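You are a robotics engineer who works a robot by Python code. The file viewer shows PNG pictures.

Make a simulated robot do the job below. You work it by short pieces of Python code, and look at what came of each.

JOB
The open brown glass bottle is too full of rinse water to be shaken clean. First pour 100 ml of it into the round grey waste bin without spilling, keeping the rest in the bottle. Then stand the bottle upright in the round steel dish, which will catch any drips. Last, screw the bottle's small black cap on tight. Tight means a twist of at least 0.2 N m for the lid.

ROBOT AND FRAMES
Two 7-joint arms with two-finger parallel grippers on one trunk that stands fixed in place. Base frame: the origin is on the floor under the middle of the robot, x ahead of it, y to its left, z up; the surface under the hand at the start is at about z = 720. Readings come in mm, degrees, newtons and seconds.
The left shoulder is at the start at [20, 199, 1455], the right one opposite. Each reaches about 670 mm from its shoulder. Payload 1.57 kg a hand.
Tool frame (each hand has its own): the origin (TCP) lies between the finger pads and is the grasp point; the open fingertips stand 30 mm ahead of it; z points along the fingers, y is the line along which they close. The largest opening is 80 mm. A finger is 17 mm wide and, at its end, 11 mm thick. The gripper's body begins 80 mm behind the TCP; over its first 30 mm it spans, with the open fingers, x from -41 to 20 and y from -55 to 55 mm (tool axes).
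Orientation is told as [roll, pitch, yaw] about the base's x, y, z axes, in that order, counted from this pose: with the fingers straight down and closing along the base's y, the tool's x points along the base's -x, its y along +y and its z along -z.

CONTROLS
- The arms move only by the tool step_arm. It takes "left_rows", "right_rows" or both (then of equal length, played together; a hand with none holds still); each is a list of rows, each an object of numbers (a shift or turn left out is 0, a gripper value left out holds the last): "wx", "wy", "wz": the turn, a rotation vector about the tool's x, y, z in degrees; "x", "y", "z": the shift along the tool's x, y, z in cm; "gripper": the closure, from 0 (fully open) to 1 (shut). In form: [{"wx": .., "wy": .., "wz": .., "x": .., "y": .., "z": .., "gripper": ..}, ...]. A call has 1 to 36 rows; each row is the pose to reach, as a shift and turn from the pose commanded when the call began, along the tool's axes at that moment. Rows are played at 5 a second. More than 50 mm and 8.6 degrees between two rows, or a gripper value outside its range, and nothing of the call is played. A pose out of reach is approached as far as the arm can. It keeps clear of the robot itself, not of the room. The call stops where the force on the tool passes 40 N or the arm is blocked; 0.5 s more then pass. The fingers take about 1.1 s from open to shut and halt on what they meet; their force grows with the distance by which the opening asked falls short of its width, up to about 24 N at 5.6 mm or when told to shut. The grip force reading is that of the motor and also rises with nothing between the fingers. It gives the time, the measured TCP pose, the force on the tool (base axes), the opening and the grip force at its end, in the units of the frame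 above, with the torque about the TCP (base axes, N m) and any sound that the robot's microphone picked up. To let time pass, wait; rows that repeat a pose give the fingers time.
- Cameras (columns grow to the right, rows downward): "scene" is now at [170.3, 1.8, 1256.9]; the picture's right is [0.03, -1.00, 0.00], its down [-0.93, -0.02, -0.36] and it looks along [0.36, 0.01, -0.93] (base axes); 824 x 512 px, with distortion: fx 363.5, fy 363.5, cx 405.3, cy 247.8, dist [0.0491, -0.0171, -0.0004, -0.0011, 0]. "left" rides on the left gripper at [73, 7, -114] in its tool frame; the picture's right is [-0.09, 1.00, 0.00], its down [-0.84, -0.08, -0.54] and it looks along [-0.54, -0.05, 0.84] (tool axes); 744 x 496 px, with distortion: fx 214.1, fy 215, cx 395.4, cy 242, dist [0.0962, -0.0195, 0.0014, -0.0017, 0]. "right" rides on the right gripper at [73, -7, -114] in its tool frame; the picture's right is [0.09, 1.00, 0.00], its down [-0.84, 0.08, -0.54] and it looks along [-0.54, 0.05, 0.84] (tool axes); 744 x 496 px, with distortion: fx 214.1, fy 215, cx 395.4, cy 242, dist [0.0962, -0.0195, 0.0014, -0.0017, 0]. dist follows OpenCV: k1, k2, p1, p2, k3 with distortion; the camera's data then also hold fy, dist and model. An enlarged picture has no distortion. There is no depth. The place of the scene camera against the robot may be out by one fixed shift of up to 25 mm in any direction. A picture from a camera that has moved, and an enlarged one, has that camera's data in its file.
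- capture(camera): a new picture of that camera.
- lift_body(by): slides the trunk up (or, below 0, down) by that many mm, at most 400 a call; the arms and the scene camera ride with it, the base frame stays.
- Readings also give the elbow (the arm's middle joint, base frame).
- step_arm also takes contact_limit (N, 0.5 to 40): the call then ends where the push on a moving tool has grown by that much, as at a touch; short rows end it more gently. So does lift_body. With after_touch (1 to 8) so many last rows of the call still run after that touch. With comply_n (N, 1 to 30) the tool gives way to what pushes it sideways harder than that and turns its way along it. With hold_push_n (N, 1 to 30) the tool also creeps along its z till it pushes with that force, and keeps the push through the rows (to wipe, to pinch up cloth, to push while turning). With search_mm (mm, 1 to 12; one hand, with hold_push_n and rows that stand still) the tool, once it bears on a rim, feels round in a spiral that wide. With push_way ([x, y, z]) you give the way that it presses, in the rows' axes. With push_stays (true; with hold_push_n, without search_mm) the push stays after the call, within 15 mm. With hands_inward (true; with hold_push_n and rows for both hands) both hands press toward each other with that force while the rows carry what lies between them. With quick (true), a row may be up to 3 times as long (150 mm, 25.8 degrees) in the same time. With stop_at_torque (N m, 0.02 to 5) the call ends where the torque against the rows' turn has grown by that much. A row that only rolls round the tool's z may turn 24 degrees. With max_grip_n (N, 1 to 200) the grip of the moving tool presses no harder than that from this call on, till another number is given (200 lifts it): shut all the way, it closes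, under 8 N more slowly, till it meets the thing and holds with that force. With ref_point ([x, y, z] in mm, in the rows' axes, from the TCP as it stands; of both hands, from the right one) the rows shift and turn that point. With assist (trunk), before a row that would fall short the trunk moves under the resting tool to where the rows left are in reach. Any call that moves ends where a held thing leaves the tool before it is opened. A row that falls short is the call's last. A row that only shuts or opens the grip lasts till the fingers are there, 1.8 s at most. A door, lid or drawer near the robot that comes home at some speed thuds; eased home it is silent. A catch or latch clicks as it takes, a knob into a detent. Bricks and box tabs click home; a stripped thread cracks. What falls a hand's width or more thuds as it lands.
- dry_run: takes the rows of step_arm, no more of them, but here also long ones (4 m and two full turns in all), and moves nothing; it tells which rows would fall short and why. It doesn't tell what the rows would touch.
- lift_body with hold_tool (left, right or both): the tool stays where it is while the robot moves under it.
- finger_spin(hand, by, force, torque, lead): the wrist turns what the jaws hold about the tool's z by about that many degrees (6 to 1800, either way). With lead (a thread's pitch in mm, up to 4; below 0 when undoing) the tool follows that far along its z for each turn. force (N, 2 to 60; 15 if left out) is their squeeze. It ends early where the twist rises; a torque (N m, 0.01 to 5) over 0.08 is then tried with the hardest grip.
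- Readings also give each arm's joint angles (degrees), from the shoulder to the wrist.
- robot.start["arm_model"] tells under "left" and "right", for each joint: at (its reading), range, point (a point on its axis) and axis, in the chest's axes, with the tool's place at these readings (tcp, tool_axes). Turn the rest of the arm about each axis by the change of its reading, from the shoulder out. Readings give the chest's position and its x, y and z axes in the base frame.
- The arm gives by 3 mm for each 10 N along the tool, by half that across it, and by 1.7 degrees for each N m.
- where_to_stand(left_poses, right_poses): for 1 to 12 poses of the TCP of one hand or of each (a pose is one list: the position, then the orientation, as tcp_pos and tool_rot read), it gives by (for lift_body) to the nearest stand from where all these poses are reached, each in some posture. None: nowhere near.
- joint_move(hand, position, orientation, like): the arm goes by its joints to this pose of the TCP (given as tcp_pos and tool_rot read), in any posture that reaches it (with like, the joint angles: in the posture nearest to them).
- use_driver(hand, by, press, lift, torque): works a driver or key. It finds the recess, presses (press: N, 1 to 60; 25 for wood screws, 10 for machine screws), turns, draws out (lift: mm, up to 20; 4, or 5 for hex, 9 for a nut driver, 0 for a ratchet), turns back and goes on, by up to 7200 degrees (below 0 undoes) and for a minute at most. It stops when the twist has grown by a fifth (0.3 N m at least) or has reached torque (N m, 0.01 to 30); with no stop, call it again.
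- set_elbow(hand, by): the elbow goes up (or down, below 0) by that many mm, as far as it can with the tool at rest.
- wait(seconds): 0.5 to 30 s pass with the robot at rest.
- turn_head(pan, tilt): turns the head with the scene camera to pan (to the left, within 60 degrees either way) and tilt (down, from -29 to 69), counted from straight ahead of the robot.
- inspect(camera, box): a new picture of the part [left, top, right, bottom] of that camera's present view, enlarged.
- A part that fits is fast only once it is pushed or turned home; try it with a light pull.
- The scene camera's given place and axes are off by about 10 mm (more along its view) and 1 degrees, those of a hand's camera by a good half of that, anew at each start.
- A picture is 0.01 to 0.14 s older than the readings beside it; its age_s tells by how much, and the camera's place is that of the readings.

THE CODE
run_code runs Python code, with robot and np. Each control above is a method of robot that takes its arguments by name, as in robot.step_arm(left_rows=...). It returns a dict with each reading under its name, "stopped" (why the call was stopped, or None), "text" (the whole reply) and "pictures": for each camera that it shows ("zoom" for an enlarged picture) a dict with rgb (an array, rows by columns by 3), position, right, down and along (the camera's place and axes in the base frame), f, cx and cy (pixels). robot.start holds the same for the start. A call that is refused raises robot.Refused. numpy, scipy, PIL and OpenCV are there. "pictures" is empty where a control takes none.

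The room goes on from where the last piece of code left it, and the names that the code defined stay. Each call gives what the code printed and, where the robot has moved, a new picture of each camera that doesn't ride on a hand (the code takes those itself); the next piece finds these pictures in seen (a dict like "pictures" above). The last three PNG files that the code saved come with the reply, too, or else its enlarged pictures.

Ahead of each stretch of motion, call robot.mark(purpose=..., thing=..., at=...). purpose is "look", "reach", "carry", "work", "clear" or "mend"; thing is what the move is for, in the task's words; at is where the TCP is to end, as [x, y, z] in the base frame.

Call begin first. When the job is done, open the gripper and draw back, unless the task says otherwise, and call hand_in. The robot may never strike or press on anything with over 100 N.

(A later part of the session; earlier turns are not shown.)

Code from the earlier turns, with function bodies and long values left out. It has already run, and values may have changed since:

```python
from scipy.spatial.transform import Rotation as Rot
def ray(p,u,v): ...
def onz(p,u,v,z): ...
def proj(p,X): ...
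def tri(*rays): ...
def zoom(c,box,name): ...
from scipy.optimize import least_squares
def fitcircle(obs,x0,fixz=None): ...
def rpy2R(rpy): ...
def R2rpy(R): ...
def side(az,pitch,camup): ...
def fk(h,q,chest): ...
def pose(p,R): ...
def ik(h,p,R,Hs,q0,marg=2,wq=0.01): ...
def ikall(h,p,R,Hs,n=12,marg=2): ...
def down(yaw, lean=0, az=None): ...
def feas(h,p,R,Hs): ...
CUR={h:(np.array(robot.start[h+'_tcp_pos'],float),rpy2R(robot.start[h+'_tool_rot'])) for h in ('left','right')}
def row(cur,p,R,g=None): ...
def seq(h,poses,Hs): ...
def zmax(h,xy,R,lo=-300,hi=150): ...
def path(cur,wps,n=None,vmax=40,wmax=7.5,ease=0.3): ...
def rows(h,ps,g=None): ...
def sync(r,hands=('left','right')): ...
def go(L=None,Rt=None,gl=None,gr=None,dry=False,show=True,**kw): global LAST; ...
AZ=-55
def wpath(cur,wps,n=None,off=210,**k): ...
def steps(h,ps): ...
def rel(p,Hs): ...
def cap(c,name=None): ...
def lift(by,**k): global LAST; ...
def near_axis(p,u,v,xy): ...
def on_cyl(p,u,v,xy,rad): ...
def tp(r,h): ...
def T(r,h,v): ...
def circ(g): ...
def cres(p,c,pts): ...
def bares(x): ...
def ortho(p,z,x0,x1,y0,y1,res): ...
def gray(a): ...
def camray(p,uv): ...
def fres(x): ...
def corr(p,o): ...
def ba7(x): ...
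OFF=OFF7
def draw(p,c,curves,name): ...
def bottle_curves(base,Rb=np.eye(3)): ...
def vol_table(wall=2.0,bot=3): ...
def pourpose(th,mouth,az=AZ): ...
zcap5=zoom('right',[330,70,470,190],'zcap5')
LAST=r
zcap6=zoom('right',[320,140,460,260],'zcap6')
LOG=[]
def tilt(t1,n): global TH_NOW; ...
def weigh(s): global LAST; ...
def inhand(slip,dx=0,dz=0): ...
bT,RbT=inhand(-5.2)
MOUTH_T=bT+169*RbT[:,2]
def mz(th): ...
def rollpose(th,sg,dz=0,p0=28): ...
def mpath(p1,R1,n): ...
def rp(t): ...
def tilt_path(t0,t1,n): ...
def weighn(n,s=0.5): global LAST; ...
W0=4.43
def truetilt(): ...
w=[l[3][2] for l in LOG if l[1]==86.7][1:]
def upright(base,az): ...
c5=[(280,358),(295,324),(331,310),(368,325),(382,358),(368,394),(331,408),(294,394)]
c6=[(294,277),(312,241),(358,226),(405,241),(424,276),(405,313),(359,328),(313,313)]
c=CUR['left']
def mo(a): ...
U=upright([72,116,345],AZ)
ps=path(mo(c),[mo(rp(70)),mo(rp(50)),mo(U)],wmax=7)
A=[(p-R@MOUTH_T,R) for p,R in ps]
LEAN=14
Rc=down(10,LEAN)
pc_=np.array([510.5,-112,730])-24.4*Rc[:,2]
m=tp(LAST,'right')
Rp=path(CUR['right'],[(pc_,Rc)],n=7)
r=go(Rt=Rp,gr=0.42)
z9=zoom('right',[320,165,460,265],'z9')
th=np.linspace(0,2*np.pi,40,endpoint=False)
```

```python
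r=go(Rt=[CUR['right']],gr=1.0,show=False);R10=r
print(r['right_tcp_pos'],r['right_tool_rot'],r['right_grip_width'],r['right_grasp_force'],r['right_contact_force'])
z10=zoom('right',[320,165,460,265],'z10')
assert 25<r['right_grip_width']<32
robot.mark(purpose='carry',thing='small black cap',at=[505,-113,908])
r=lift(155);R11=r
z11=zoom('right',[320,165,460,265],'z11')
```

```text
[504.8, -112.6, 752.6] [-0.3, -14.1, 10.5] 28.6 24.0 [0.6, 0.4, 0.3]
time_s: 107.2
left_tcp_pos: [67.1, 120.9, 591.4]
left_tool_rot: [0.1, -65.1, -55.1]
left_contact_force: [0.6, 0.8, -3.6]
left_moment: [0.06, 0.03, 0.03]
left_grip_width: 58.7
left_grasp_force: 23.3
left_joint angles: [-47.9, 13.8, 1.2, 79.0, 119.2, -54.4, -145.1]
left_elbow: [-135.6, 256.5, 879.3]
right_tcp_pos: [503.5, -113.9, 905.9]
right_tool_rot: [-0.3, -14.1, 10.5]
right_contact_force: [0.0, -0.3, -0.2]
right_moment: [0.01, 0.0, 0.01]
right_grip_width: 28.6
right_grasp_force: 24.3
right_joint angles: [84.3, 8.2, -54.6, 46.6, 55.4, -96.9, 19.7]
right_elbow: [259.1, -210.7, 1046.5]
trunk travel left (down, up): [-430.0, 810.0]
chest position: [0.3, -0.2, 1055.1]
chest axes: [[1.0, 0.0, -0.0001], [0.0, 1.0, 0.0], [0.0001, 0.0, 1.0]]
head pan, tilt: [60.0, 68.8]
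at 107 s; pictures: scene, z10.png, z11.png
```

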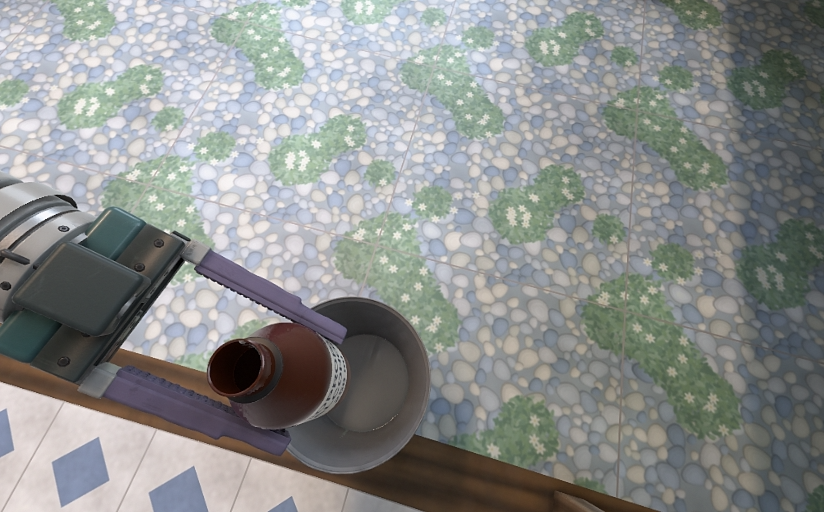

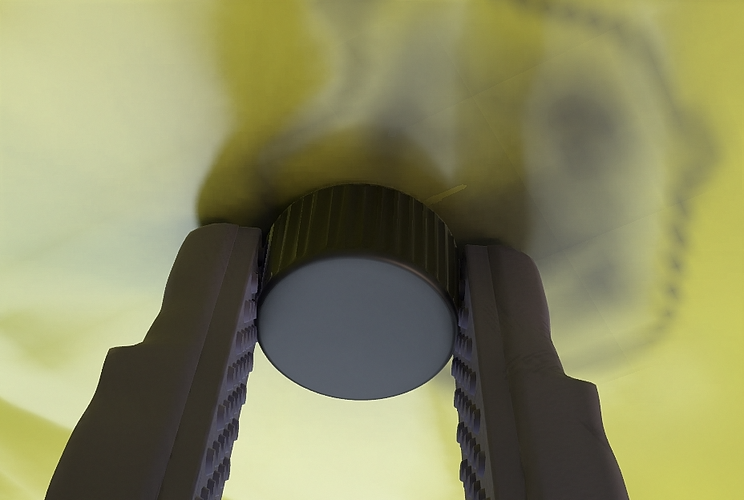

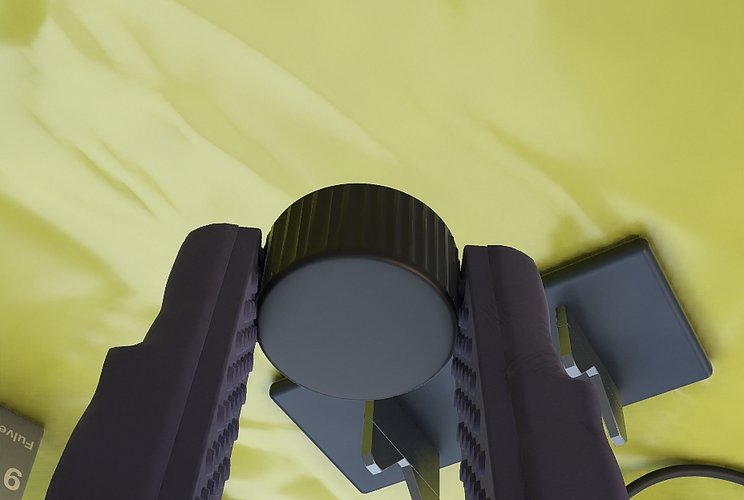

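```python
pT,RT=tp(R10,'right')
c10=[(256,322),(275,281),(315,261),(360,256),(410,269),(445,298),(457,332),(440,369),(400,393),(357,399),(305,387),(268,357)]
cc=fitcircle([(corr(z10,OFF['right']),c10)],[511,-111,15,734.6],734.6);print(cc)
CAP_T=RT.T@(np.r_[cc[0][:2],720]-pT);CAX_T=RT.T@[0,0,1.];print(CAP_T,CAX_T)
def cappose(bottom,yaw): R=down(yaw,LEAN);return np.array(bottom,float)-R@CAP_T,R
BXY=[357,-293];AZD=-66
Lp=path(CUR['left'],[upright([250,25,630],-55),upright([315,-15,745],-56),upright([340,-120,780],-60),upright([*BXY,778],AZD)],vmax=34)
n=len(Lp);print(n,steps('left',Lp))
go(Lp+[upright([*BXY,z],AZD) for z in (760,745,731)],dry=True)
q=LAST['left_joint angles']
for i,(p,R) in enumerate(Lp+[upright([*BXY,731],AZD)]):
    q,e=ik('left',p,R,1055,q,1)
    if i%3==0 or i==n:print(p,q,round(e,1))
for yaw in (30,50,75,100,130):
    Rp=path(CUR['right'],[cappose([390,-365,900],yaw)],n=16)
    print(yaw,end=' ');go(Rt=Rp+[cappose([370,-320,910],yaw),cappose([*BXY,910],yaw),cappose([*BXY,893],yaw)]+[([*BXY,z],down(yaw)) for z in (922,930,936)],dry=True)
```

```text
(array([ 511.18, -112.44,   14.44,  734.6 ]), np.float64(0.0965230903856398))
[ 1.83 -0.83 33.16] [-0.24 -0.01 -0.97]
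29 (np.float64(32.93328333551361), np.float64(1.2577670983698526))
left hand would fall short: row 20 (row 20: the arm would meet the robot's body; short by 15.0 mm and 1.0 degrees; another posture of the arm reaches the last pose; with assist the robot looks for a place from which the rows are in reach)
[ 67.2  121.89 592.48] [ -48.59   14.04    1.24   79.97  119.04  -53.98 -144.56] 0.0
[ 85.08 113.31 600.04] [ -48.32   14.7    -0.53   84.98  116.86  -50.09 -139.61] 0.0
[139.92  86.46 629.8 ] [ -45.26   18.66   -7.45   99.04  107.1   -37.95 -120.68] 0.0
[210.3   50.19 685.47] [-36.24  19.83 -13.1  114.99  74.75 -33.99 -79.12] 0.0
[268.56  19.4  758.35] [-24.01  10.11 -12.23 127.36  49.76 -53.08 -50.68] 0.0
[311.78 -11.92 840.1 ] [ -5.17   1.8  -15.96 133.41  37.68 -73.42 -31.88] 0.0
[ 333.56 -101.65  871.76] [  8.03 -11.91 -28.18 120.75  24.25 -75.96 -26.24] 0.0
[ 346.7  -197.56  872.09] [ 18.32 -22.   -36.86  97.22  18.35 -64.57 -22.6 ] 0.0
[ 352.26 -264.85  870.97] [ 37.66 -22.   -52.27  74.97  23.93 -48.76  -4.81] 0.0
[ 353.07 -285.67  870.35] [ 47.93 -22.   -62.49  66.37  29.09 -40.97   5.52] 0.0
[ 353.09 -286.06  823.34] [ 44.92 -22.   -66.24  58.3   30.24 -31.18   2.86] 0.0
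30 right hand would fall short: row 18, 19 (row 18: the arm would meet the robot's body; short by 26.0 mm and 0.0 degrees; the last pose is in reach with the trunk moved by 50.0 mm; with assist the robot looks for a place from which the rows are in reach)
50 every row is in reach
75 every row is in reach
100 every row is in reach
130 right hand would fall short: row 12, 13, 14, 15, 16, 17, 21 (row 12: the arm would meet the robot's body; short by 6.0 mm and 3.0 degrees; another posture of the arm reaches the last pose; with assist the robot looks for a place from which the rows are in reach)
at 107 s; pictures: scene
```

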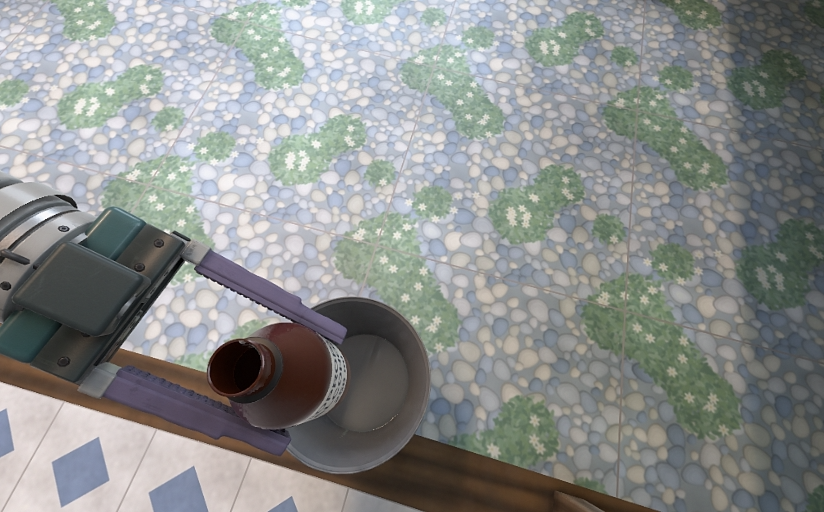

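```python
YAW=80
for wp in ([[250,25,630,-55],[315,-15,745,-56],[340,-120,780,-60]],[[270,40,630,-55],[340,5,745,-57],[370,-110,780,-62]]):
    Lp=path(CUR['left'],[upright(w[:3],w[3]) for w in wp]+[upright([*BXY,778],AZD)],vmax=34);n=len(Lp)
    Rp=path(CUR['right'],[cappose([385,-375,900],YAW)],n=16);Rp=Rp+[Rp[-1]]*(n-16)
    print(n);go(Lp+[upright([*BXY,z],AZD) for z in (760,745,731)],Rp+[Rp[-1]]*3,dry=True)
```

```text
29
left hand would fall short: row 20 (row 20: the arm would meet the robot's body; short by 15.0 mm and 1.0 degrees; another posture of the arm reaches the last pose; with assist the robot looks for a place from which the rows are in reach)
30
left hand would fall short: row 25 (row 25: the arm would meet the robot's body; short by 22.0 mm and 0.0 degrees; another posture of the arm reaches the last pose; with assist the robot looks for a place from which the rows are in reach)
at 107 s; pictures: scene
```

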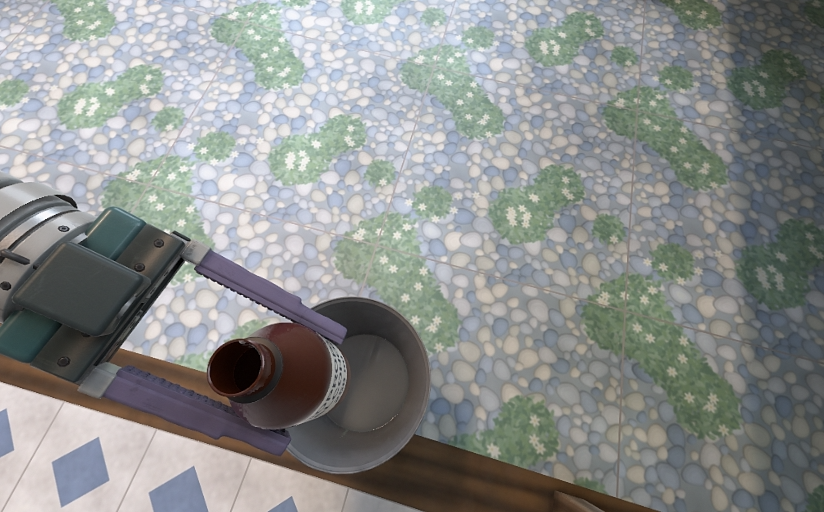

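```python
Rp=path(CUR['right'],[cappose([378,-375,902],YAW)],n=15)
robot.mark(purpose='carry',thing='small black cap',at=[float(v) for v in Rp[-1][0]])
r=go(Rt=Rp);R12=r
robot.mark(purpose='look',thing='round steel dish',at=[float(v) for v in Rp[-1][0]])
r=robot.turn_head(pan=-58,tilt=10);LAST=r
P12=cap('right','r12')
for wp in ([[250,25,630,-55],[315,-15,745,-56],[340,-120,780,-60]],[[270,40,630,-55],[340,5,745,-57],[370,-110,780,-62]]):
    Lp=path(CUR['left'],[upright(w[:3],w[3]) for w in wp]+[upright([*BXY,778],AZD)],vmax=34);n=len(Lp)
    print(n);go(Lp+[upright([*BXY,z],AZD) for z in (760,745,731)],dry=True)
```

```text
time_s: 110.4
left_tcp_pos: [67.2, 120.9, 591.8]
left_tool_rot: [0.1, -65.2, -55.1]
left_contact_force: [0.3, 0.0, -3.5]
left_moment: [0.02, 0.02, -0.02]
left_grip_width: 58.7
left_grasp_force: 23.4
left_joint angles: [-47.8, 13.8, 1.2, 78.8, 119.2, -54.5, -145.1]
left_elbow: [-137.6, 257.1, 879.2]
right_tcp_pos: [375.0, -379.9, 933.2]
right_tool_rot: [0.1, -13.9, 80.2]
right_contact_force: [0.2, 0.0, -0.4]
right_moment: [0.0, -0.02, -0.01]
right_grip_width: 28.6
right_grasp_force: 24.4
right_joint angles: [84.1, 58.6, -55.2, 59.7, 86.0, -111.6, -78.3]
right_elbow: [165.7, -393.8, 1055.3]
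right joints allow a turn about the tool's z of: [250.0, -90.0]
trunk travel left (down, up): [-430.0, 810.0]
chest position: [-0.6, -0.6, 1056.7]
chest axes: [[1.0, 0.0, 0.0], [0.0, 1.0, -0.0001], [0.0, 0.0001, 1.0]]
head pan, tilt: [60.0, 68.8]
29
left hand would fall short: row 24 (row 24: the arm would meet the robot's body; short by 10.0 mm and 0.0 degrees; another posture of the arm reaches the last pose; with assist the robot looks for a place from which the rows are in reach)
30
left hand would fall short: row 25 (row 25: the arm would meet the robot's body; short by 7.0 mm and 0.0 degrees; another posture of the arm reaches the last pose; with assist the robot looks for a place from which the rows are in reach)
at 113 s; pictures: scene, r12.png
```

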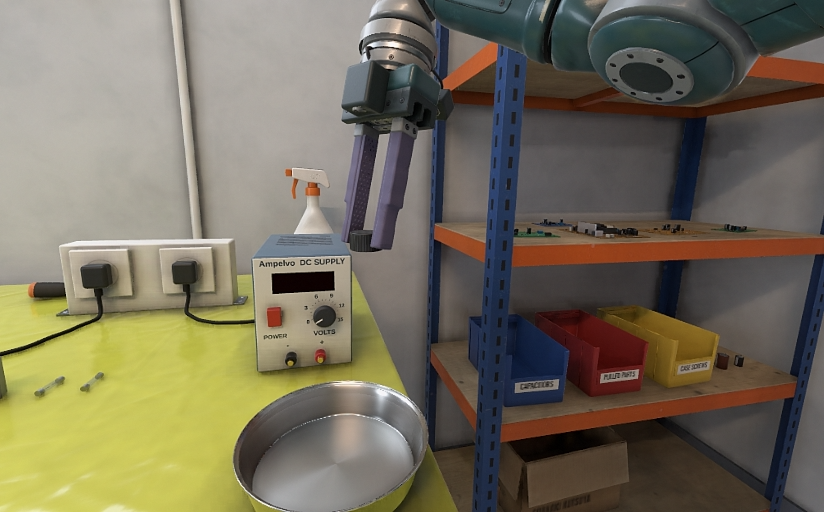

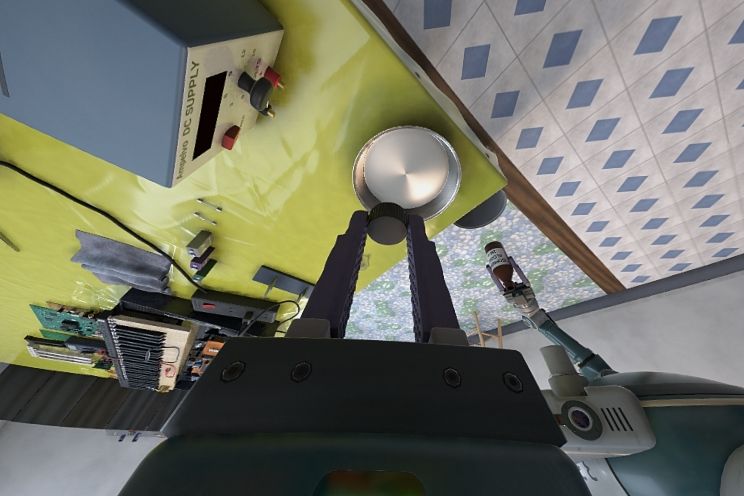

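```python
zh=zoom('right',[470,300,744,496],'zh')
S12=cap('scene');print(S12['position'],corr(S12,OFF['scene'])['position'])
pc=corr(zh,OFF['right'])
for X in (corr(S12,OFF['scene'])['position'],[100,0,857],[100,0,950],[0,0,1056],[20,199,1056],LAST['left_elbow']):print(X,proj(pc,X))
zdr=zoom('right',[335,110,485,235],'zdr')
```

```text
[ 170.2 -112.2  972. ] [ 187.71 -121.57  966.62]
[ 187.71 -121.57  966.62] [[251.08 254.91]]
[100, 0, 857] [[236.88 115.7 ]]
[100, 0, 950] [[301.79 263.43]]
[0, 0, 1056] [[618.3  513.83]]
[20, 199, 1056] [[359.67 483.44]]
[-137.4, 257.7, 881.4] [[390.2  232.89]]
at 113 s; pictures: zh.png, zdr.png
```

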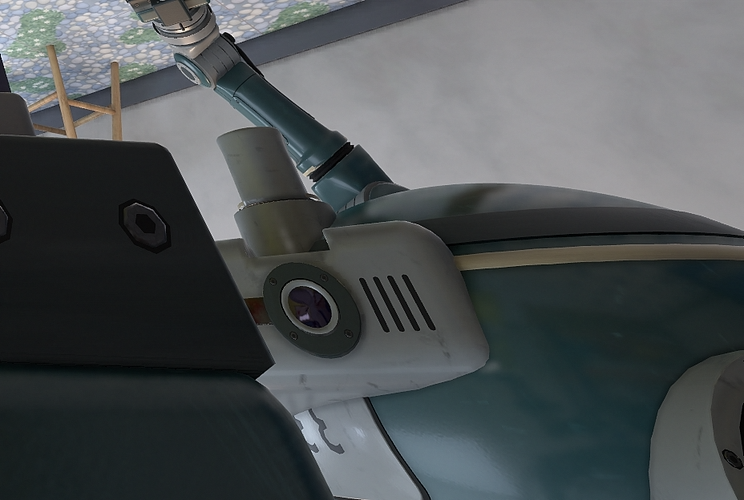

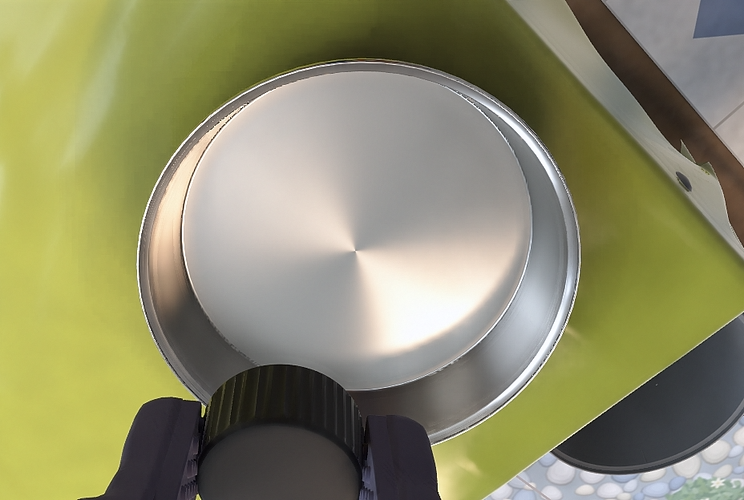

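```python
pc=corr(zdr,OFF['right'])
print(fitcircle([(pc,[(137,262),(165,165),(250,87),(360,60),(470,87),(550,165),(580,260),(555,350),(490,415),(160,352)])],[364,-317,74,763],763),
      fitcircle([(pc,[(183,228),(210,145),(270,92),(360,71),(450,90),(510,150),(533,225),(505,315),(430,375),(210,315)])],[364,-317,63,734],734),onz(pc,355,252,734))
for azd in (-66,-70,-74,-78):
  for wp in ([[270,40,630,-55],[340,5,745,-58],[370,-110,778,-66]],[[270,45,630,-55],[350,15,745,-60],[385,-130,778,-72]]):
    Lp=path(CUR['left'],[upright(w[:3],w[3]) for w in wp]+[upright([*BXY,776],azd)],vmax=34);n=len(Lp)
    print(azd,n,end=' ');go(Lp+[upright([*BXY,z],azd) for z in (760,745,731)],dry=True)
```

```text
(array([ 364.61, -317.61,   74.54,  763.  ]), np.float64(0.5418766160216801)) (array([ 363.75, -317.34,   62.97,  734.  ]), np.float64(0.47433241336408655)) [ 364.41 -317.68  734.  ]
-66 30 left hand would fall short: row 25 (row 25: the arm would meet the robot's body; short by 8.0 mm and 0.0 degrees; another posture of the arm reaches the last pose; with assist the robot looks for a place from which the rows are in reach)
-66 31 left hand would fall short: row 26 (row 26: the arm would meet the robot's body; short by 8.0 mm and 0.0 degrees; another posture of the arm reaches the last pose; with assist the robot looks for a place from which the rows are in reach)
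-70 30 left hand would fall short: row 26 (row 26: the arm would meet the robot's body; short by 8.0 mm and 0.0 degrees; another posture of the arm reaches the last pose; with assist the robot looks for a place from which the rows are in reach)
-70 31 left hand would fall short: row 29, 30, 31, 32, 33, 34 (row 29: joint 2, 5 at its end (1 is at the shoulder); short by 4.0 mm and 0.0 degrees; another posture of the arm reaches the last pose; with assist the robot looks for a place from which the rows are in reach)
-74 30 left hand would fall short: row 26 (row 26: the arm would meet the robot's body; short by 7.0 mm and 0.0 degrees; another posture of the arm reaches the last pose; with assist the robot looks for a place from which the rows are in reach)
-74 31 every row is in reach
-78 30 left hand would fall short: row 27 (row 27: the arm would meet the robot's body; short by 12.0 mm and 1.0 degrees; another posture of the arm reaches the last pose; with assist the robot looks for a place from which the rows are in reach)
-78 31 every row is in reach
at 113 s; pictures: scene
```

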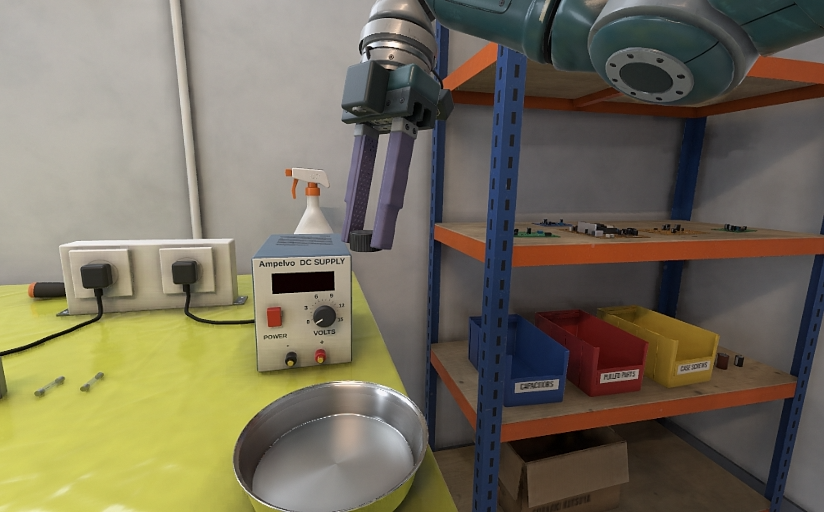

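```python
AZD=-75
wp=[[270,45,630,-55],[350,15,745,-60],[385,-130,778,-72]]
Lp=path(CUR['left'],[upright(w[:3],w[3]) for w in wp]+[upright([*BXY,776],AZD)],vmax=34)
assert 'every' in go(Lp+[upright([*BXY,z],AZD) for z in (760,745,731)],dry=True)
robot.mark(purpose='carry',thing='brown glass bottle',at=[float(v) for v in upright([*BXY,734],AZD)[0]])
r=go(Lp);R13=r;print(Lp[-1][0])
P13={c:cap(c,c+'13' if c!='scene' else None) for c in ('left','right','scene')}
```

```text
every row is in reach
time_s: 120.2
left_tcp_pos: [355.9, -286.0, 867.3]
left_tool_rot: [0.9, -64.8, -75.9]
left_contact_force: [0.9, -0.2, -2.3]
left_moment: [0.05, 0.0, -0.01]
left_grip_width: 58.7
left_grasp_force: 23.4
left_joint angles: [91.3, -22.4, -121.7, 58.4, 148.2, 1.4, -38.8]
left_elbow: [233.1, 86.0, 1048.4]
right_tcp_pos: [375.1, -379.4, 933.2]
right_tool_rot: [0.1, -13.9, 80.1]
right_contact_force: [-0.1, 0.1, -0.2]
right_moment: [-0.02, 0.02, 0.01]
right_grip_width: 28.6
right_grasp_force: 23.5
right_joint angles: [83.5, 58.5, -54.1, 59.8, 85.4, -111.9, -78.2]
right_elbow: [165.7, -393.8, 1055.3]
left joints allow a turn about the tool's z of: [170.0, -220.0]
trunk travel left (down, up): [-430.0, 810.0]
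chest position: [-0.8, -0.4, 1057.2]
chest axes: [[1.0, 0.0, -0.0002], [0.0, 1.0, 0.0002], [0.0002, -0.0002, 1.0]]
head pan, tilt: [-57.9, 9.9]
[ 354.22 -285.53  868.34]
at 120 s; pictures: scene, left13.png, right13.png
```

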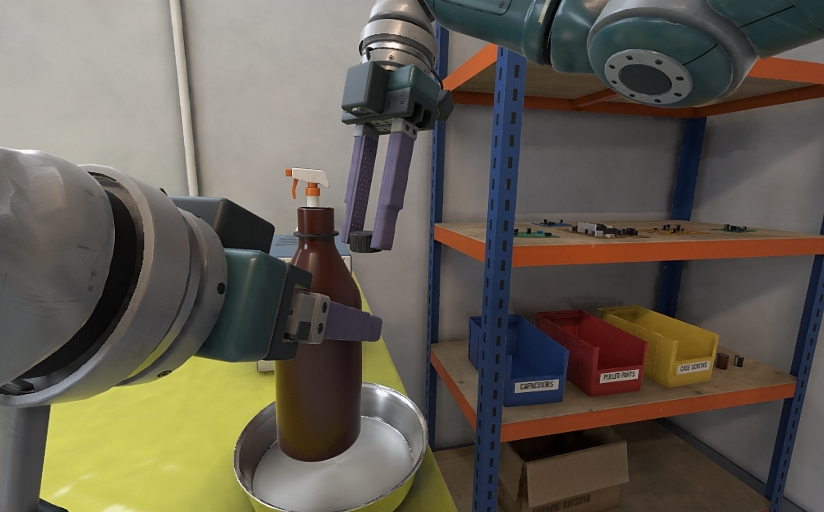

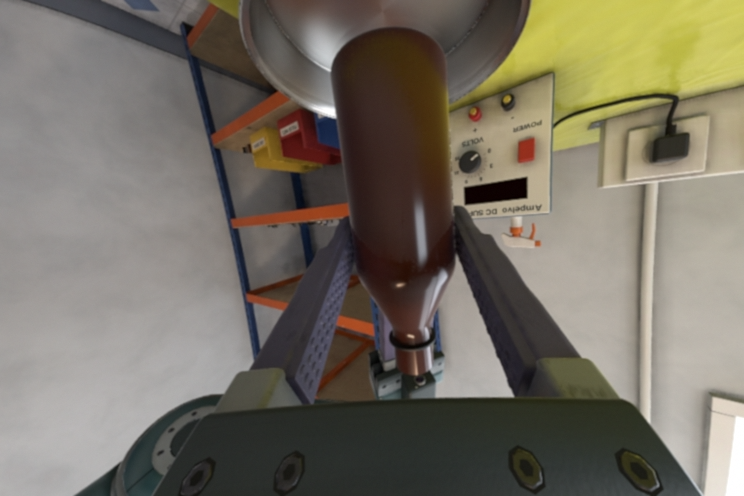

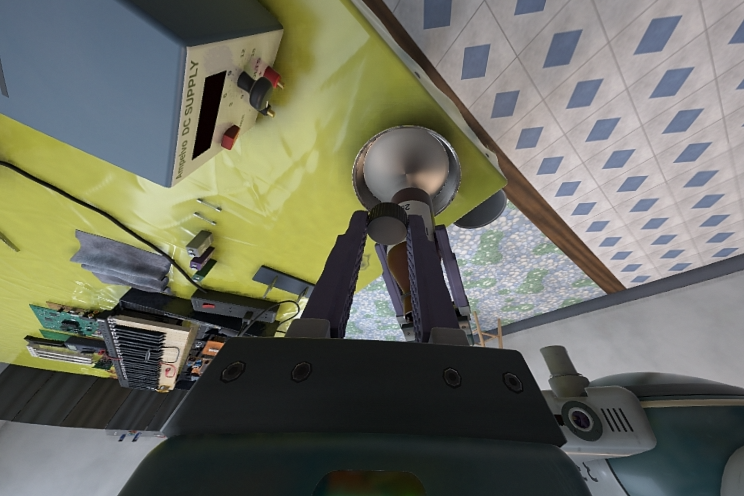

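```python
pT,RT=tp(R13,'left');print(pT+RT@bT,(RT@RbT)[:,2])
th=np.linspace(0,2*np.pi,60,endpoint=False)
def ring(x,y,z,rr): return np.stack([x+rr*np.cos(th),y+rr*np.sin(th),np.full(len(th),z)],1)
cv=[bottle_curves(pT+RT@bT,RT@RbT)[i] for i in (0,1,4,9,10)]+[ring(364.2,-317.4,763,74.4),ring(364.2,-317.4,734,63)]
def zoom0(c,box): return robot.inspect(camera=c,box=box)['pictures']['zoom']
a1=zoom0('scene',[170,190,470,511]);draw(a1,'scene',cv,'a1')
a2=zoom0('right',[340,120,480,260]);draw(a2,'right',cv,'a2')
a3=zoom0('left',[240,0,540,390]);draw(a3,'left',cv,'a3')
go([upright([*BXY,z],AZD) for z in (768,760,750,745,740,735,730)],dry=True);
```

```text
[ 359.27 -293.32  774.97] [-0.01 -0.    1.  ]
every row is in reach
at 120 s; pictures: scene, a1.png, a2.png, a3.png
```

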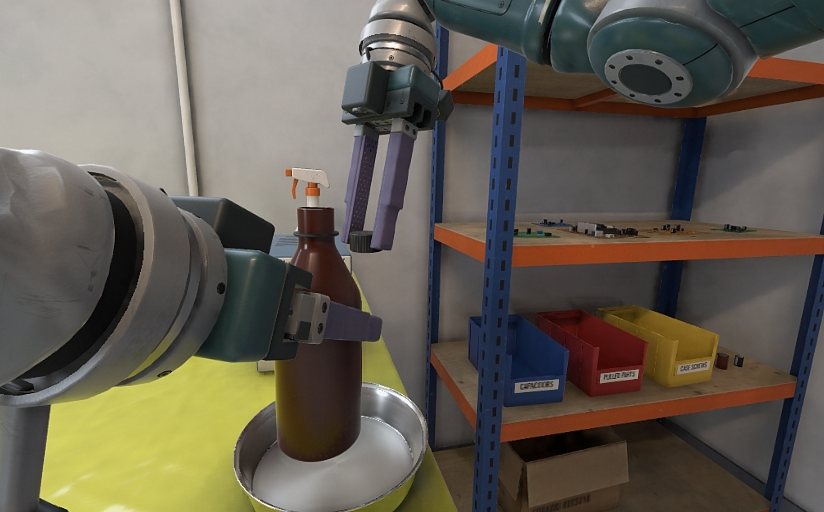

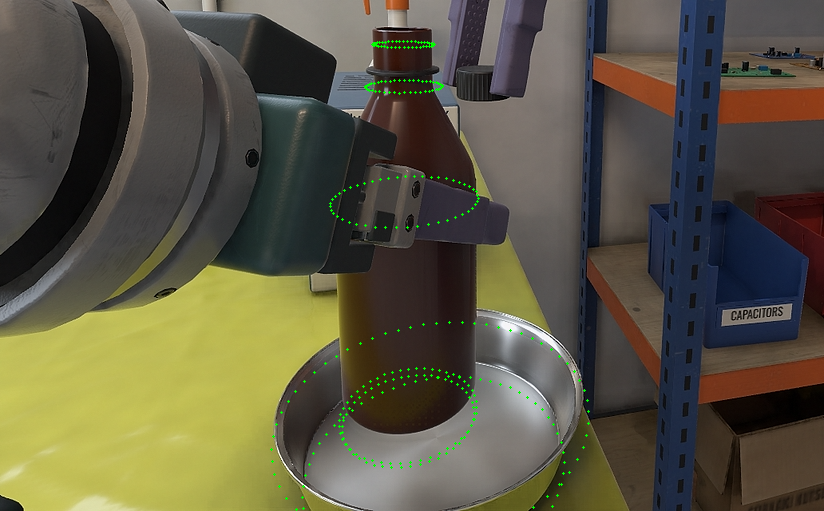

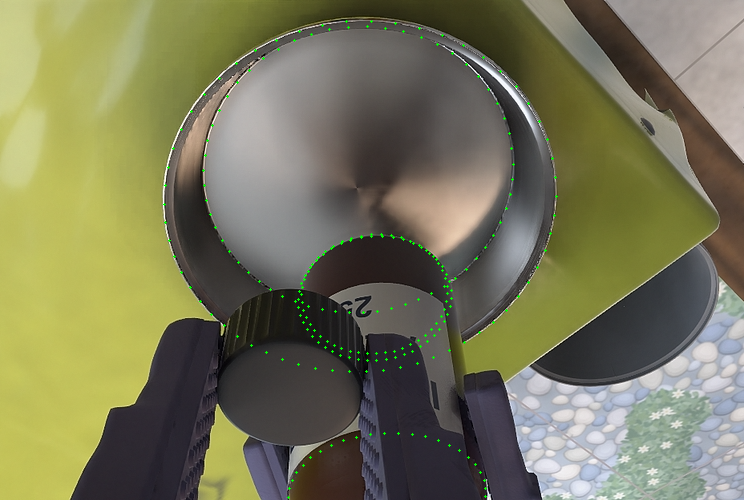

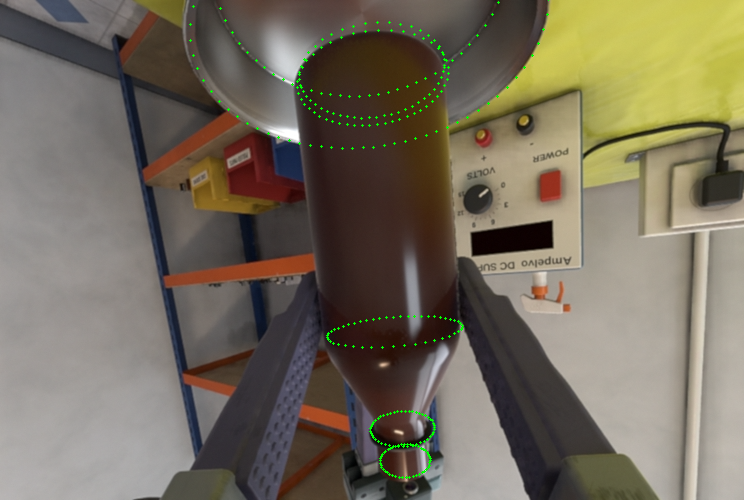

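```python
zs_=[773,768,763,758,753,748,744,741,738.5,737,736,735,734,733,732,731,730,729]
r=go([upright([BXY[0],BXY[1]-1,z],AZD) for z in zs_],contact_limit=3.5);R14=r
pT,RT=tp(r,'left');print(pT+RT@bT,(RT@RbT)[:,2].round(3).tolist())
P14={c:cap(c,c+'14' if c!='scene' else None) for c in ('left','right','scene')}
```

```text
time_s: 123.5
left_tcp_pos: [356.8, -286.4, 825.8]
left_tool_rot: [0.7, -64.8, -75.6]
left_contact_force: [-0.5, 0.1, -3.0]
left_moment: [0.08, 0.01, 0.0]
left_grip_width: 58.7
left_grasp_force: 23.0
left_joint angles: [78.7, -23.0, -117.1, 49.5, 140.2, -1.8, -44.2]
left_elbow: [224.7, 85.9, 1000.6]
right_tcp_pos: [375.1, -379.4, 933.1]
right_tool_rot: [0.1, -13.9, 80.1]
right_contact_force: [0.0, 0.2, -0.1]
right_moment: [0.03, 0.01, 0.03]
right_grip_width: 28.6
right_grasp_force: 23.8
right_joint angles: [83.5, 58.5, -54.1, 59.8, 85.4, -111.9, -78.2]
right_elbow: [165.7, -393.8, 1055.3]
left joints allow a turn about the tool's z of: [160.0, -240.0]
trunk travel left (down, up): [-432.0, 808.0]
chest position: [-0.8, -0.3, 1057.2]
chest axes: [[1.0, 0.0, -0.0002], [0.0, 1.0, 0.0002], [0.0002, -0.0002, 1.0]]
head pan, tilt: [-57.9, 9.9]
stopped in row 14 (left hand): the force on the tool changed by as much as was asked; the commanded pose now lies on the row's line, as far along as the tool got
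[ 360.05 -293.75  733.47] [-0.005, -0.001, 1.0]
at 124 s; pictures: scene, left14.png, right14.png
```

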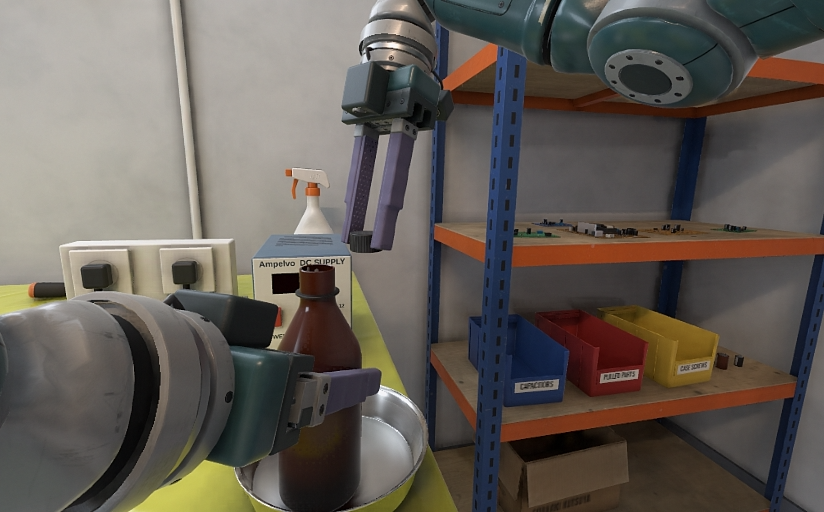

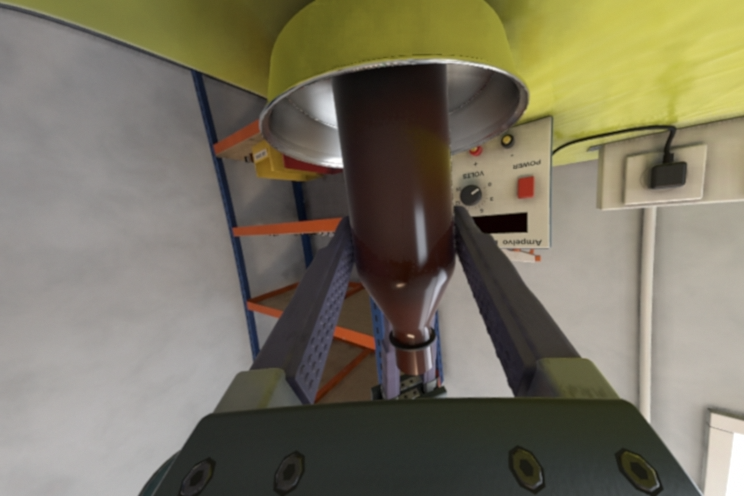

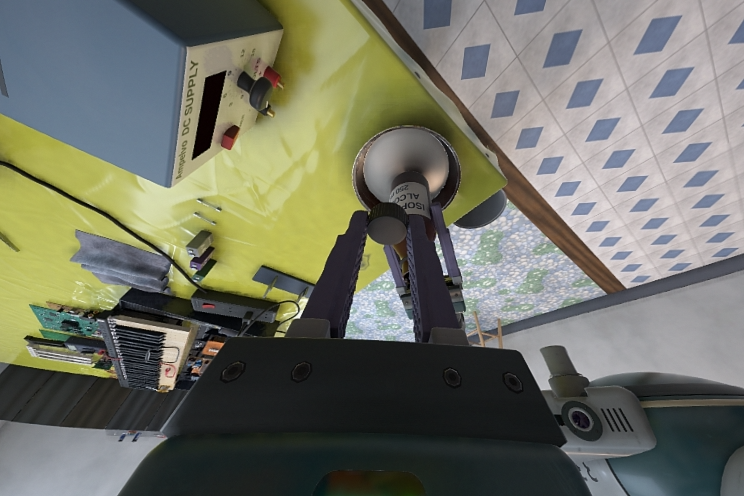

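```python
p,R=CUR['left']
r=go([(p-[0,0,0.6],R),(p-[0,0,1.0],R),(p-[0,0,1.0],R),(p-[0,0,1.0],R)],gl=[1,1,0.1,0.1]);R15=r
s15=zoom('scene',[270,215,410,315],'s15')
l15=zoom('left',[330,280,490,390],'l15')
r15=zoom('right',[340,120,480,260],'r15')
MX=[359.3,-294]
go(Rt=[cappose([372,-350,909],YAW),cappose([364,-315,911],YAW),cappose([*MX,911],YAW),cappose([*MX,893],YAW),cappose([*MX,893],YAW-30),cappose([*MX,892],YAW-60),cappose([*MX,891],YAW-90)],dry=True)
go(Rt=[cappose([*MX,911],YAW),cappose([*MX,893],YAW)]+[([*MX,925],down(y)) for y in range(100,161,30)]+[([*MX,923],down(y)) for y in range(130,-171,-30)],dry=True);
```

```text
time_s: 125.2
left_tcp_pos: [355.8, -287.3, 826.3]
left_tool_rot: [0.3, -64.7, -75.4]
left_contact_force: [0.3, 0.6, -0.7]
left_mean force: [-0.21, -0.24, 0.03]
left_moment: [0.01, 0.03, 0.04]
left_grip_width: 72.0
left_grasp_force: 0.0
left_joint angles: [78.4, -23.2, -117.2, 49.3, 140.1, -1.7, -44.2]
left_elbow: [224.9, 82.8, 1003.5]
right_tcp_pos: [375.3, -379.6, 933.3]
right_tool_rot: [0.1, -13.9, 80.1]
right_contact_force: [-0.7, -0.2, 0.5]
right_mean force: [0.09, -0.42, -0.08]
right_moment: [0.03, -0.04, 0.0]
right_grip_width: 28.6
right_grasp_force: 24.0
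right_joint angles: [83.5, 58.5, -54.1, 59.8, 85.4, -111.9, -78.2]
right_elbow: [165.7, -393.8, 1055.3]
left joints allow a turn about the tool's z of: [160.0, -240.0]
trunk travel left (down, up): [-432.0, 808.0]
chest position: [-0.6, -0.5, 1057.2]
chest axes: [[1.0, 0.0, 0.0], [0.0, 1.0, 0.0], [0.0, 0.0, 1.0]]
head pan, tilt: [-57.9, 9.9]
right hand would fall short: row 6, 7 (row 6: the arm would meet the robot's body; short by 3.0 mm and 23.0 degrees; the last pose is in reach with the trunk moved by 50.0 mm; with assist the robot looks for a place from which the rows are in reach)
right hand would fall short: row 14, 15, 16 (row 14: joint 7 at its end (1 is at the shoulder); short by 1.0 mm and 47.0 degrees; another posture of the arm reaches the last pose; with assist the robot looks for a place from which the rows are in reach)
at 125 s; pictures: scene, s15.png, l15.png, r15.png
```

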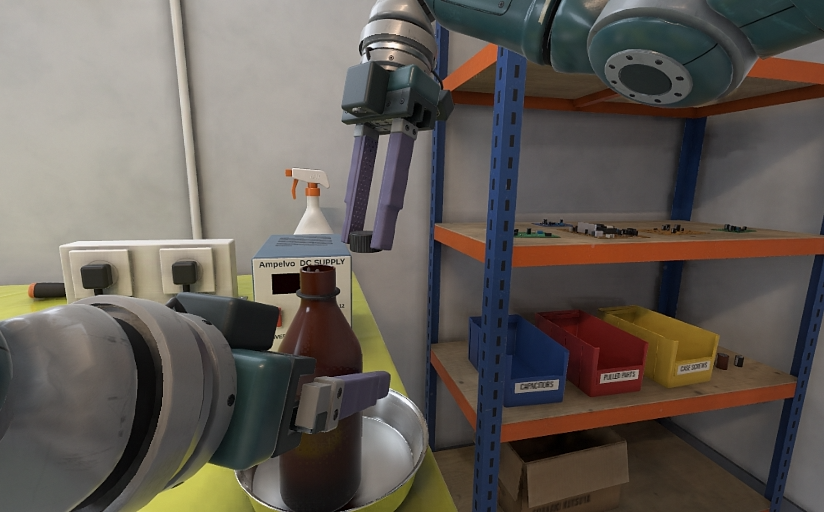

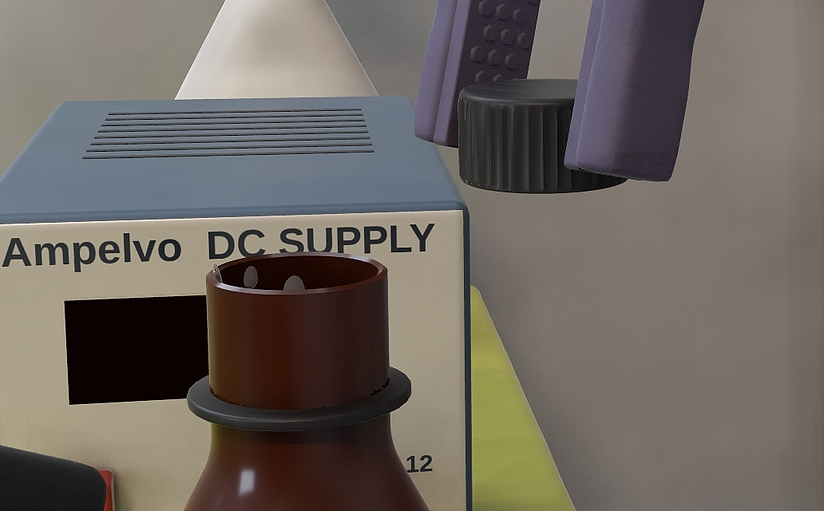

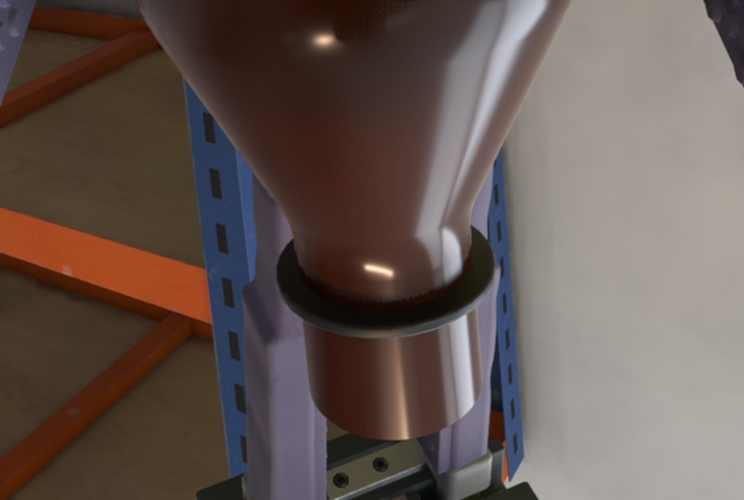

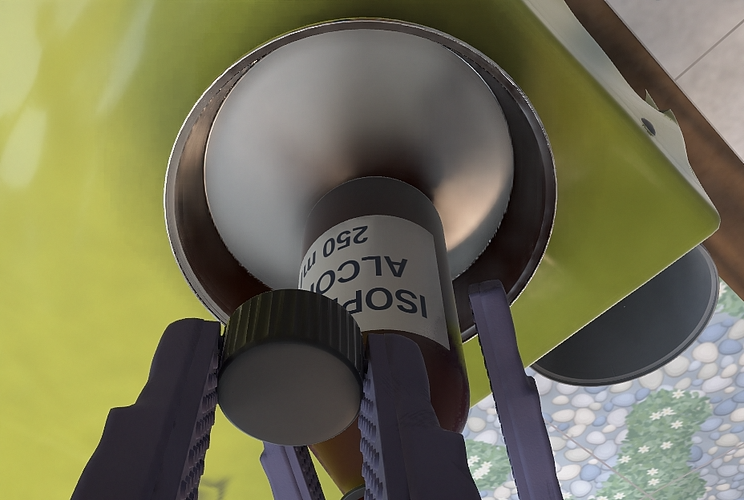

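```python
print(fitcircle([(corr(r15,OFF['right']),[(308,215),(322,194),(345,180),(375,176),(405,181),(428,197)])],[360,-294,29,735],735))
print(fitcircle([(corr(l15,OFF['left']),[(318,410),(340,429),(370,438),(400,440),(435,434),(465,417),(479,398)])],[360,-294,12,903],903))
Rp=path(CUR['right'],[cappose([370,-340,910],YAW),cappose([*MX,911],YAW)],n=9)
n=len(Rp)
robot.mark(purpose='carry',thing='small black cap',at=[float(v) for v in cappose([*MX,893],YAW)[0]])
r=go([CUR['left']]*n,Rp,gl=[0.1]*(n-3)+[1]*3);R16=r
s16=zoom('scene',[255,205,395,310],'s16')
l16=zoom('left',[330,305,490,415],'l16')
r16=zoom('right',[320,150,460,255],'r16')
```

```text
(array([ 359.17, -293.82,   30.15,  735.  ]), np.float64(0.2768948481109391))
(array([ 358.58, -295.68,   12.27,  903.  ]), np.float64(0.07800880487426125))
time_s: 127.5
left_tcp_pos: [355.8, -287.2, 826.3]
left_tool_rot: [0.3, -64.7, -75.3]
left_contact_force: [0.6, 0.5, 0.7]
left_moment: [0.01, 0.05, 0.02]
left_grip_width: 58.9
left_grasp_force: 23.9
left_joint angles: [78.4, -23.2, -117.2, 49.3, 140.1, -1.8, -44.1]
left_elbow: [222.9, 85.3, 1003.2]
right_tcp_pos: [357.7, -299.5, 942.4]
right_tool_rot: [0.1, -13.9, 80.1]
right_contact_force: [-0.3, -0.1, -0.3]
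right_moment: [0.0, 0.03, 0.03]
right_grip_width: 28.6
right_grasp_force: 24.0
right_joint angles: [81.1, 61.4, -55.3, 86.0, 95.7, -108.7, -53.6]
right_elbow: [153.0, -398.0, 1051.5]
left joints allow a turn about the tool's z of: [160.0, -240.0]
right joints allow a turn about the tool's z of: [220.0, -110.0]
trunk travel left (down, up): [-432.0, 808.0]
chest position: [-0.6, -0.5, 1057.1]
chest axes: [[1.0, 0.0, 0.0], [0.0, 1.0, 0.0], [0.0, 0.0, 1.0]]
head pan, tilt: [-57.9, 9.9]
at 128 s; pictures: scene, s16.png, l16.png, r16.png
```

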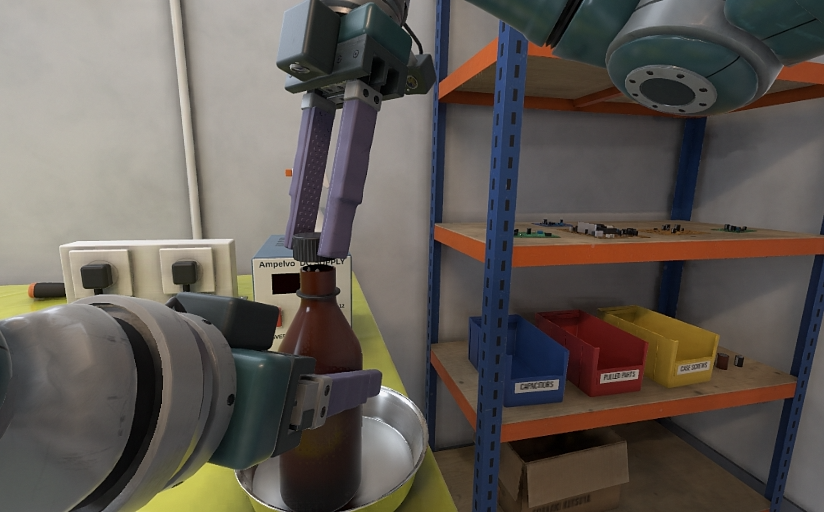

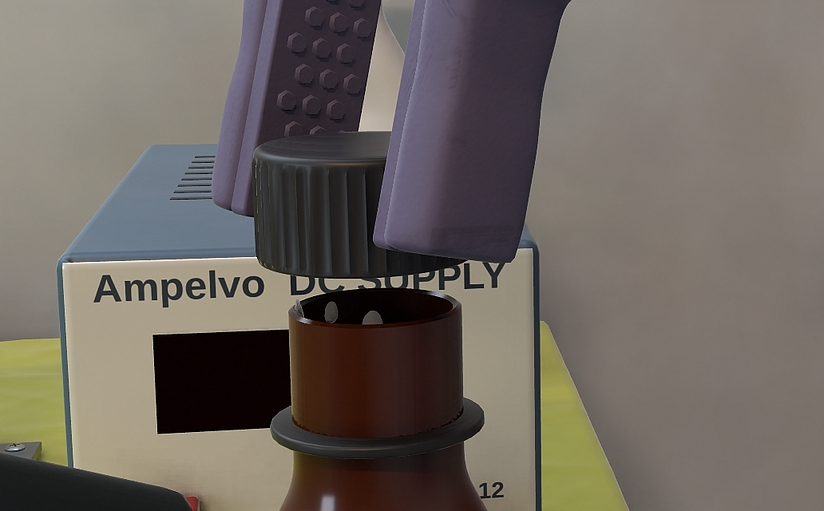

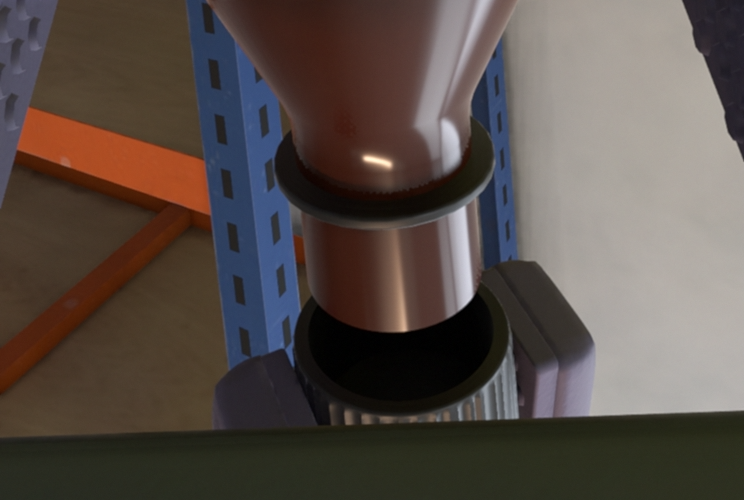

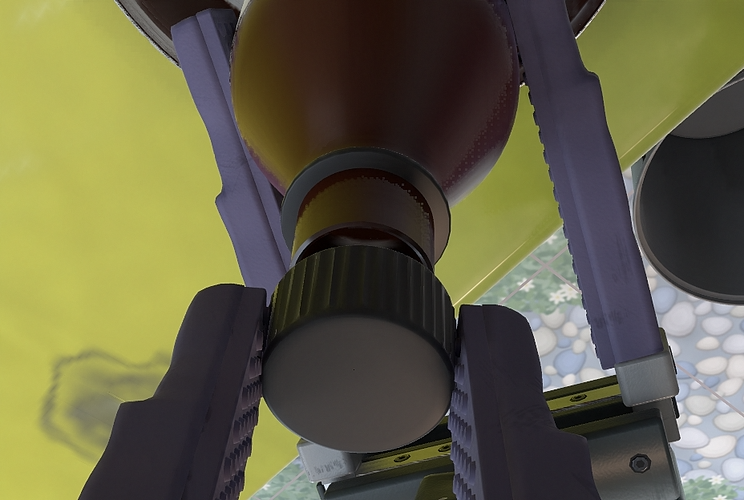

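```python
V=[(corr(s16,np.r_[0,0,0,OFF['scene'][3:]]),[(289,311),(300,321),(335,327),(380,327),(425,322),(455,313),(461,304),(450,295),(420,289),(380,288),(335,291)],[(256,258),(270,270),(300,276),(350,278),(400,276),(440,270),(460,263)]),
   (corr(l16,OFF['left']),[(316,303),(338,321),(370,331),(400,333),(435,327),(463,311),(477,292)],[(294,352),(305,380),(335,403),(400,415),(455,403),(495,372),(510,335),(500,300),(303,312)]),
   (corr(r16,OFF['right']),[(297,255),(310,238),(335,225),(365,221),(395,229),(420,247),(431,264)],[(275,292),(295,265),(325,250),(362,245),(400,252),(432,272),(450,298)])]
def rres(x):
    out=[]
    for i,(p,m,c) in enumerate(V):
        M=x[4+3*i:7+3*i];out+=list(cres(p,(*M,12),np.array(m,float)))+list(cres(p,(*(M+x[:3]),x[3]),np.array(c,float)))
        out+=list((M-[359,-294,903])/(20 if i==0 else 3))
    return out
s_=least_squares(rres,np.r_[0,0,8,14.8,np.tile([359,-294,903.],3)]);print(s_.x,np.std(s_.fun),np.sqrt(np.diag(np.linalg.inv(s_.jac.T@s_.jac)))[:4])
print(fitcircle([(V[1][0],[(310,345),(330,380),(400,401),(470,378),(495,335)])],[359,-294,12,0],s_.x[9]+s_.x[2]))
print(T(R16,'right',CAP_T))
```

```text
[  -0.66    5.3     3.99   15.52  345.09 -288.9   914.28  359.75 -302.84  909.72  358.92 -293.26  900.26] 4.376824878143362 [0.08 0.12 0.08 0.09]
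(array([ 359.03, -297.55,   13.26,    0.  ]), np.float64(0.11312812257144642))
[ 359.53 -293.54  909.77]
at 128 s; pictures: none, as the robot has not moved
```

```python
o,d=ray(V[0][0],375,307.5);d1=ray(V[0][0],289,311)[1];d2=ray(V[0][0],461,304)[1]
M0=o+d*24/np.linalg.norm(d1-d2);print(M0)
for d0 in ([1,1,8],[2,2,9],[0,3,7]):
    s_=least_squares(rres,np.r_[d0,14.8,M0,358.5,-294,901,359,-294,902.]);print(s_.x,np.std(s_.fun))
print(s_.fun.round(1))
print(fitcircle([(V[1][0],[(310,345),(330,380),(400,401),(470,378),(495,335)])],[359,-294,12,0],s_.x[9]+s_.x[2]))
```

```text
[ 350.04 -293.69  912.63]
[  -0.21    1.62    7.7    14.76  347.39 -291.07  913.63  358.04 -294.51  902.44  358.28 -294.09  901.64] 1.0075837080960504
[  -0.21    1.62    7.7    14.76  347.39 -291.07  913.63  358.04 -294.51  902.44  358.28 -294.09  901.64] 1.0075837081640562
[  -0.21    1.62    7.7    14.76  347.39 -291.07  913.63  358.04 -294.51  902.44  358.28 -294.09  901.64] 1.0075837083708548
[-1.9  0.8  0.8  0.2  0.2  0.5 -0.5  0.5  0.6  0.1  0.6  0.8  0.5  0.6 -0.1  0.1 -0.1 -1.5 -0.6  0.1  0.5 -0.1  0.3  1.1  0.5 -1.1 -1.5 -0.5 -0.8
 -3.2 -1.7  1.8  2.1  1.8 -0.7 -1.4  3.3 -0.3 -0.2 -0.2 -1.2 -0.   0.1  0.9  0.  -0.2  0.   0.4  0.6 -0.2 -0.4 -0.  -0.3 -0.  -0.2 -0.  -0.5]
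(array([ 358.  , -293.25,   12.82,    0.  ]), np.float64(0.10932773375875862))
at 128 s; pictures: none, as the robot has not moved
```

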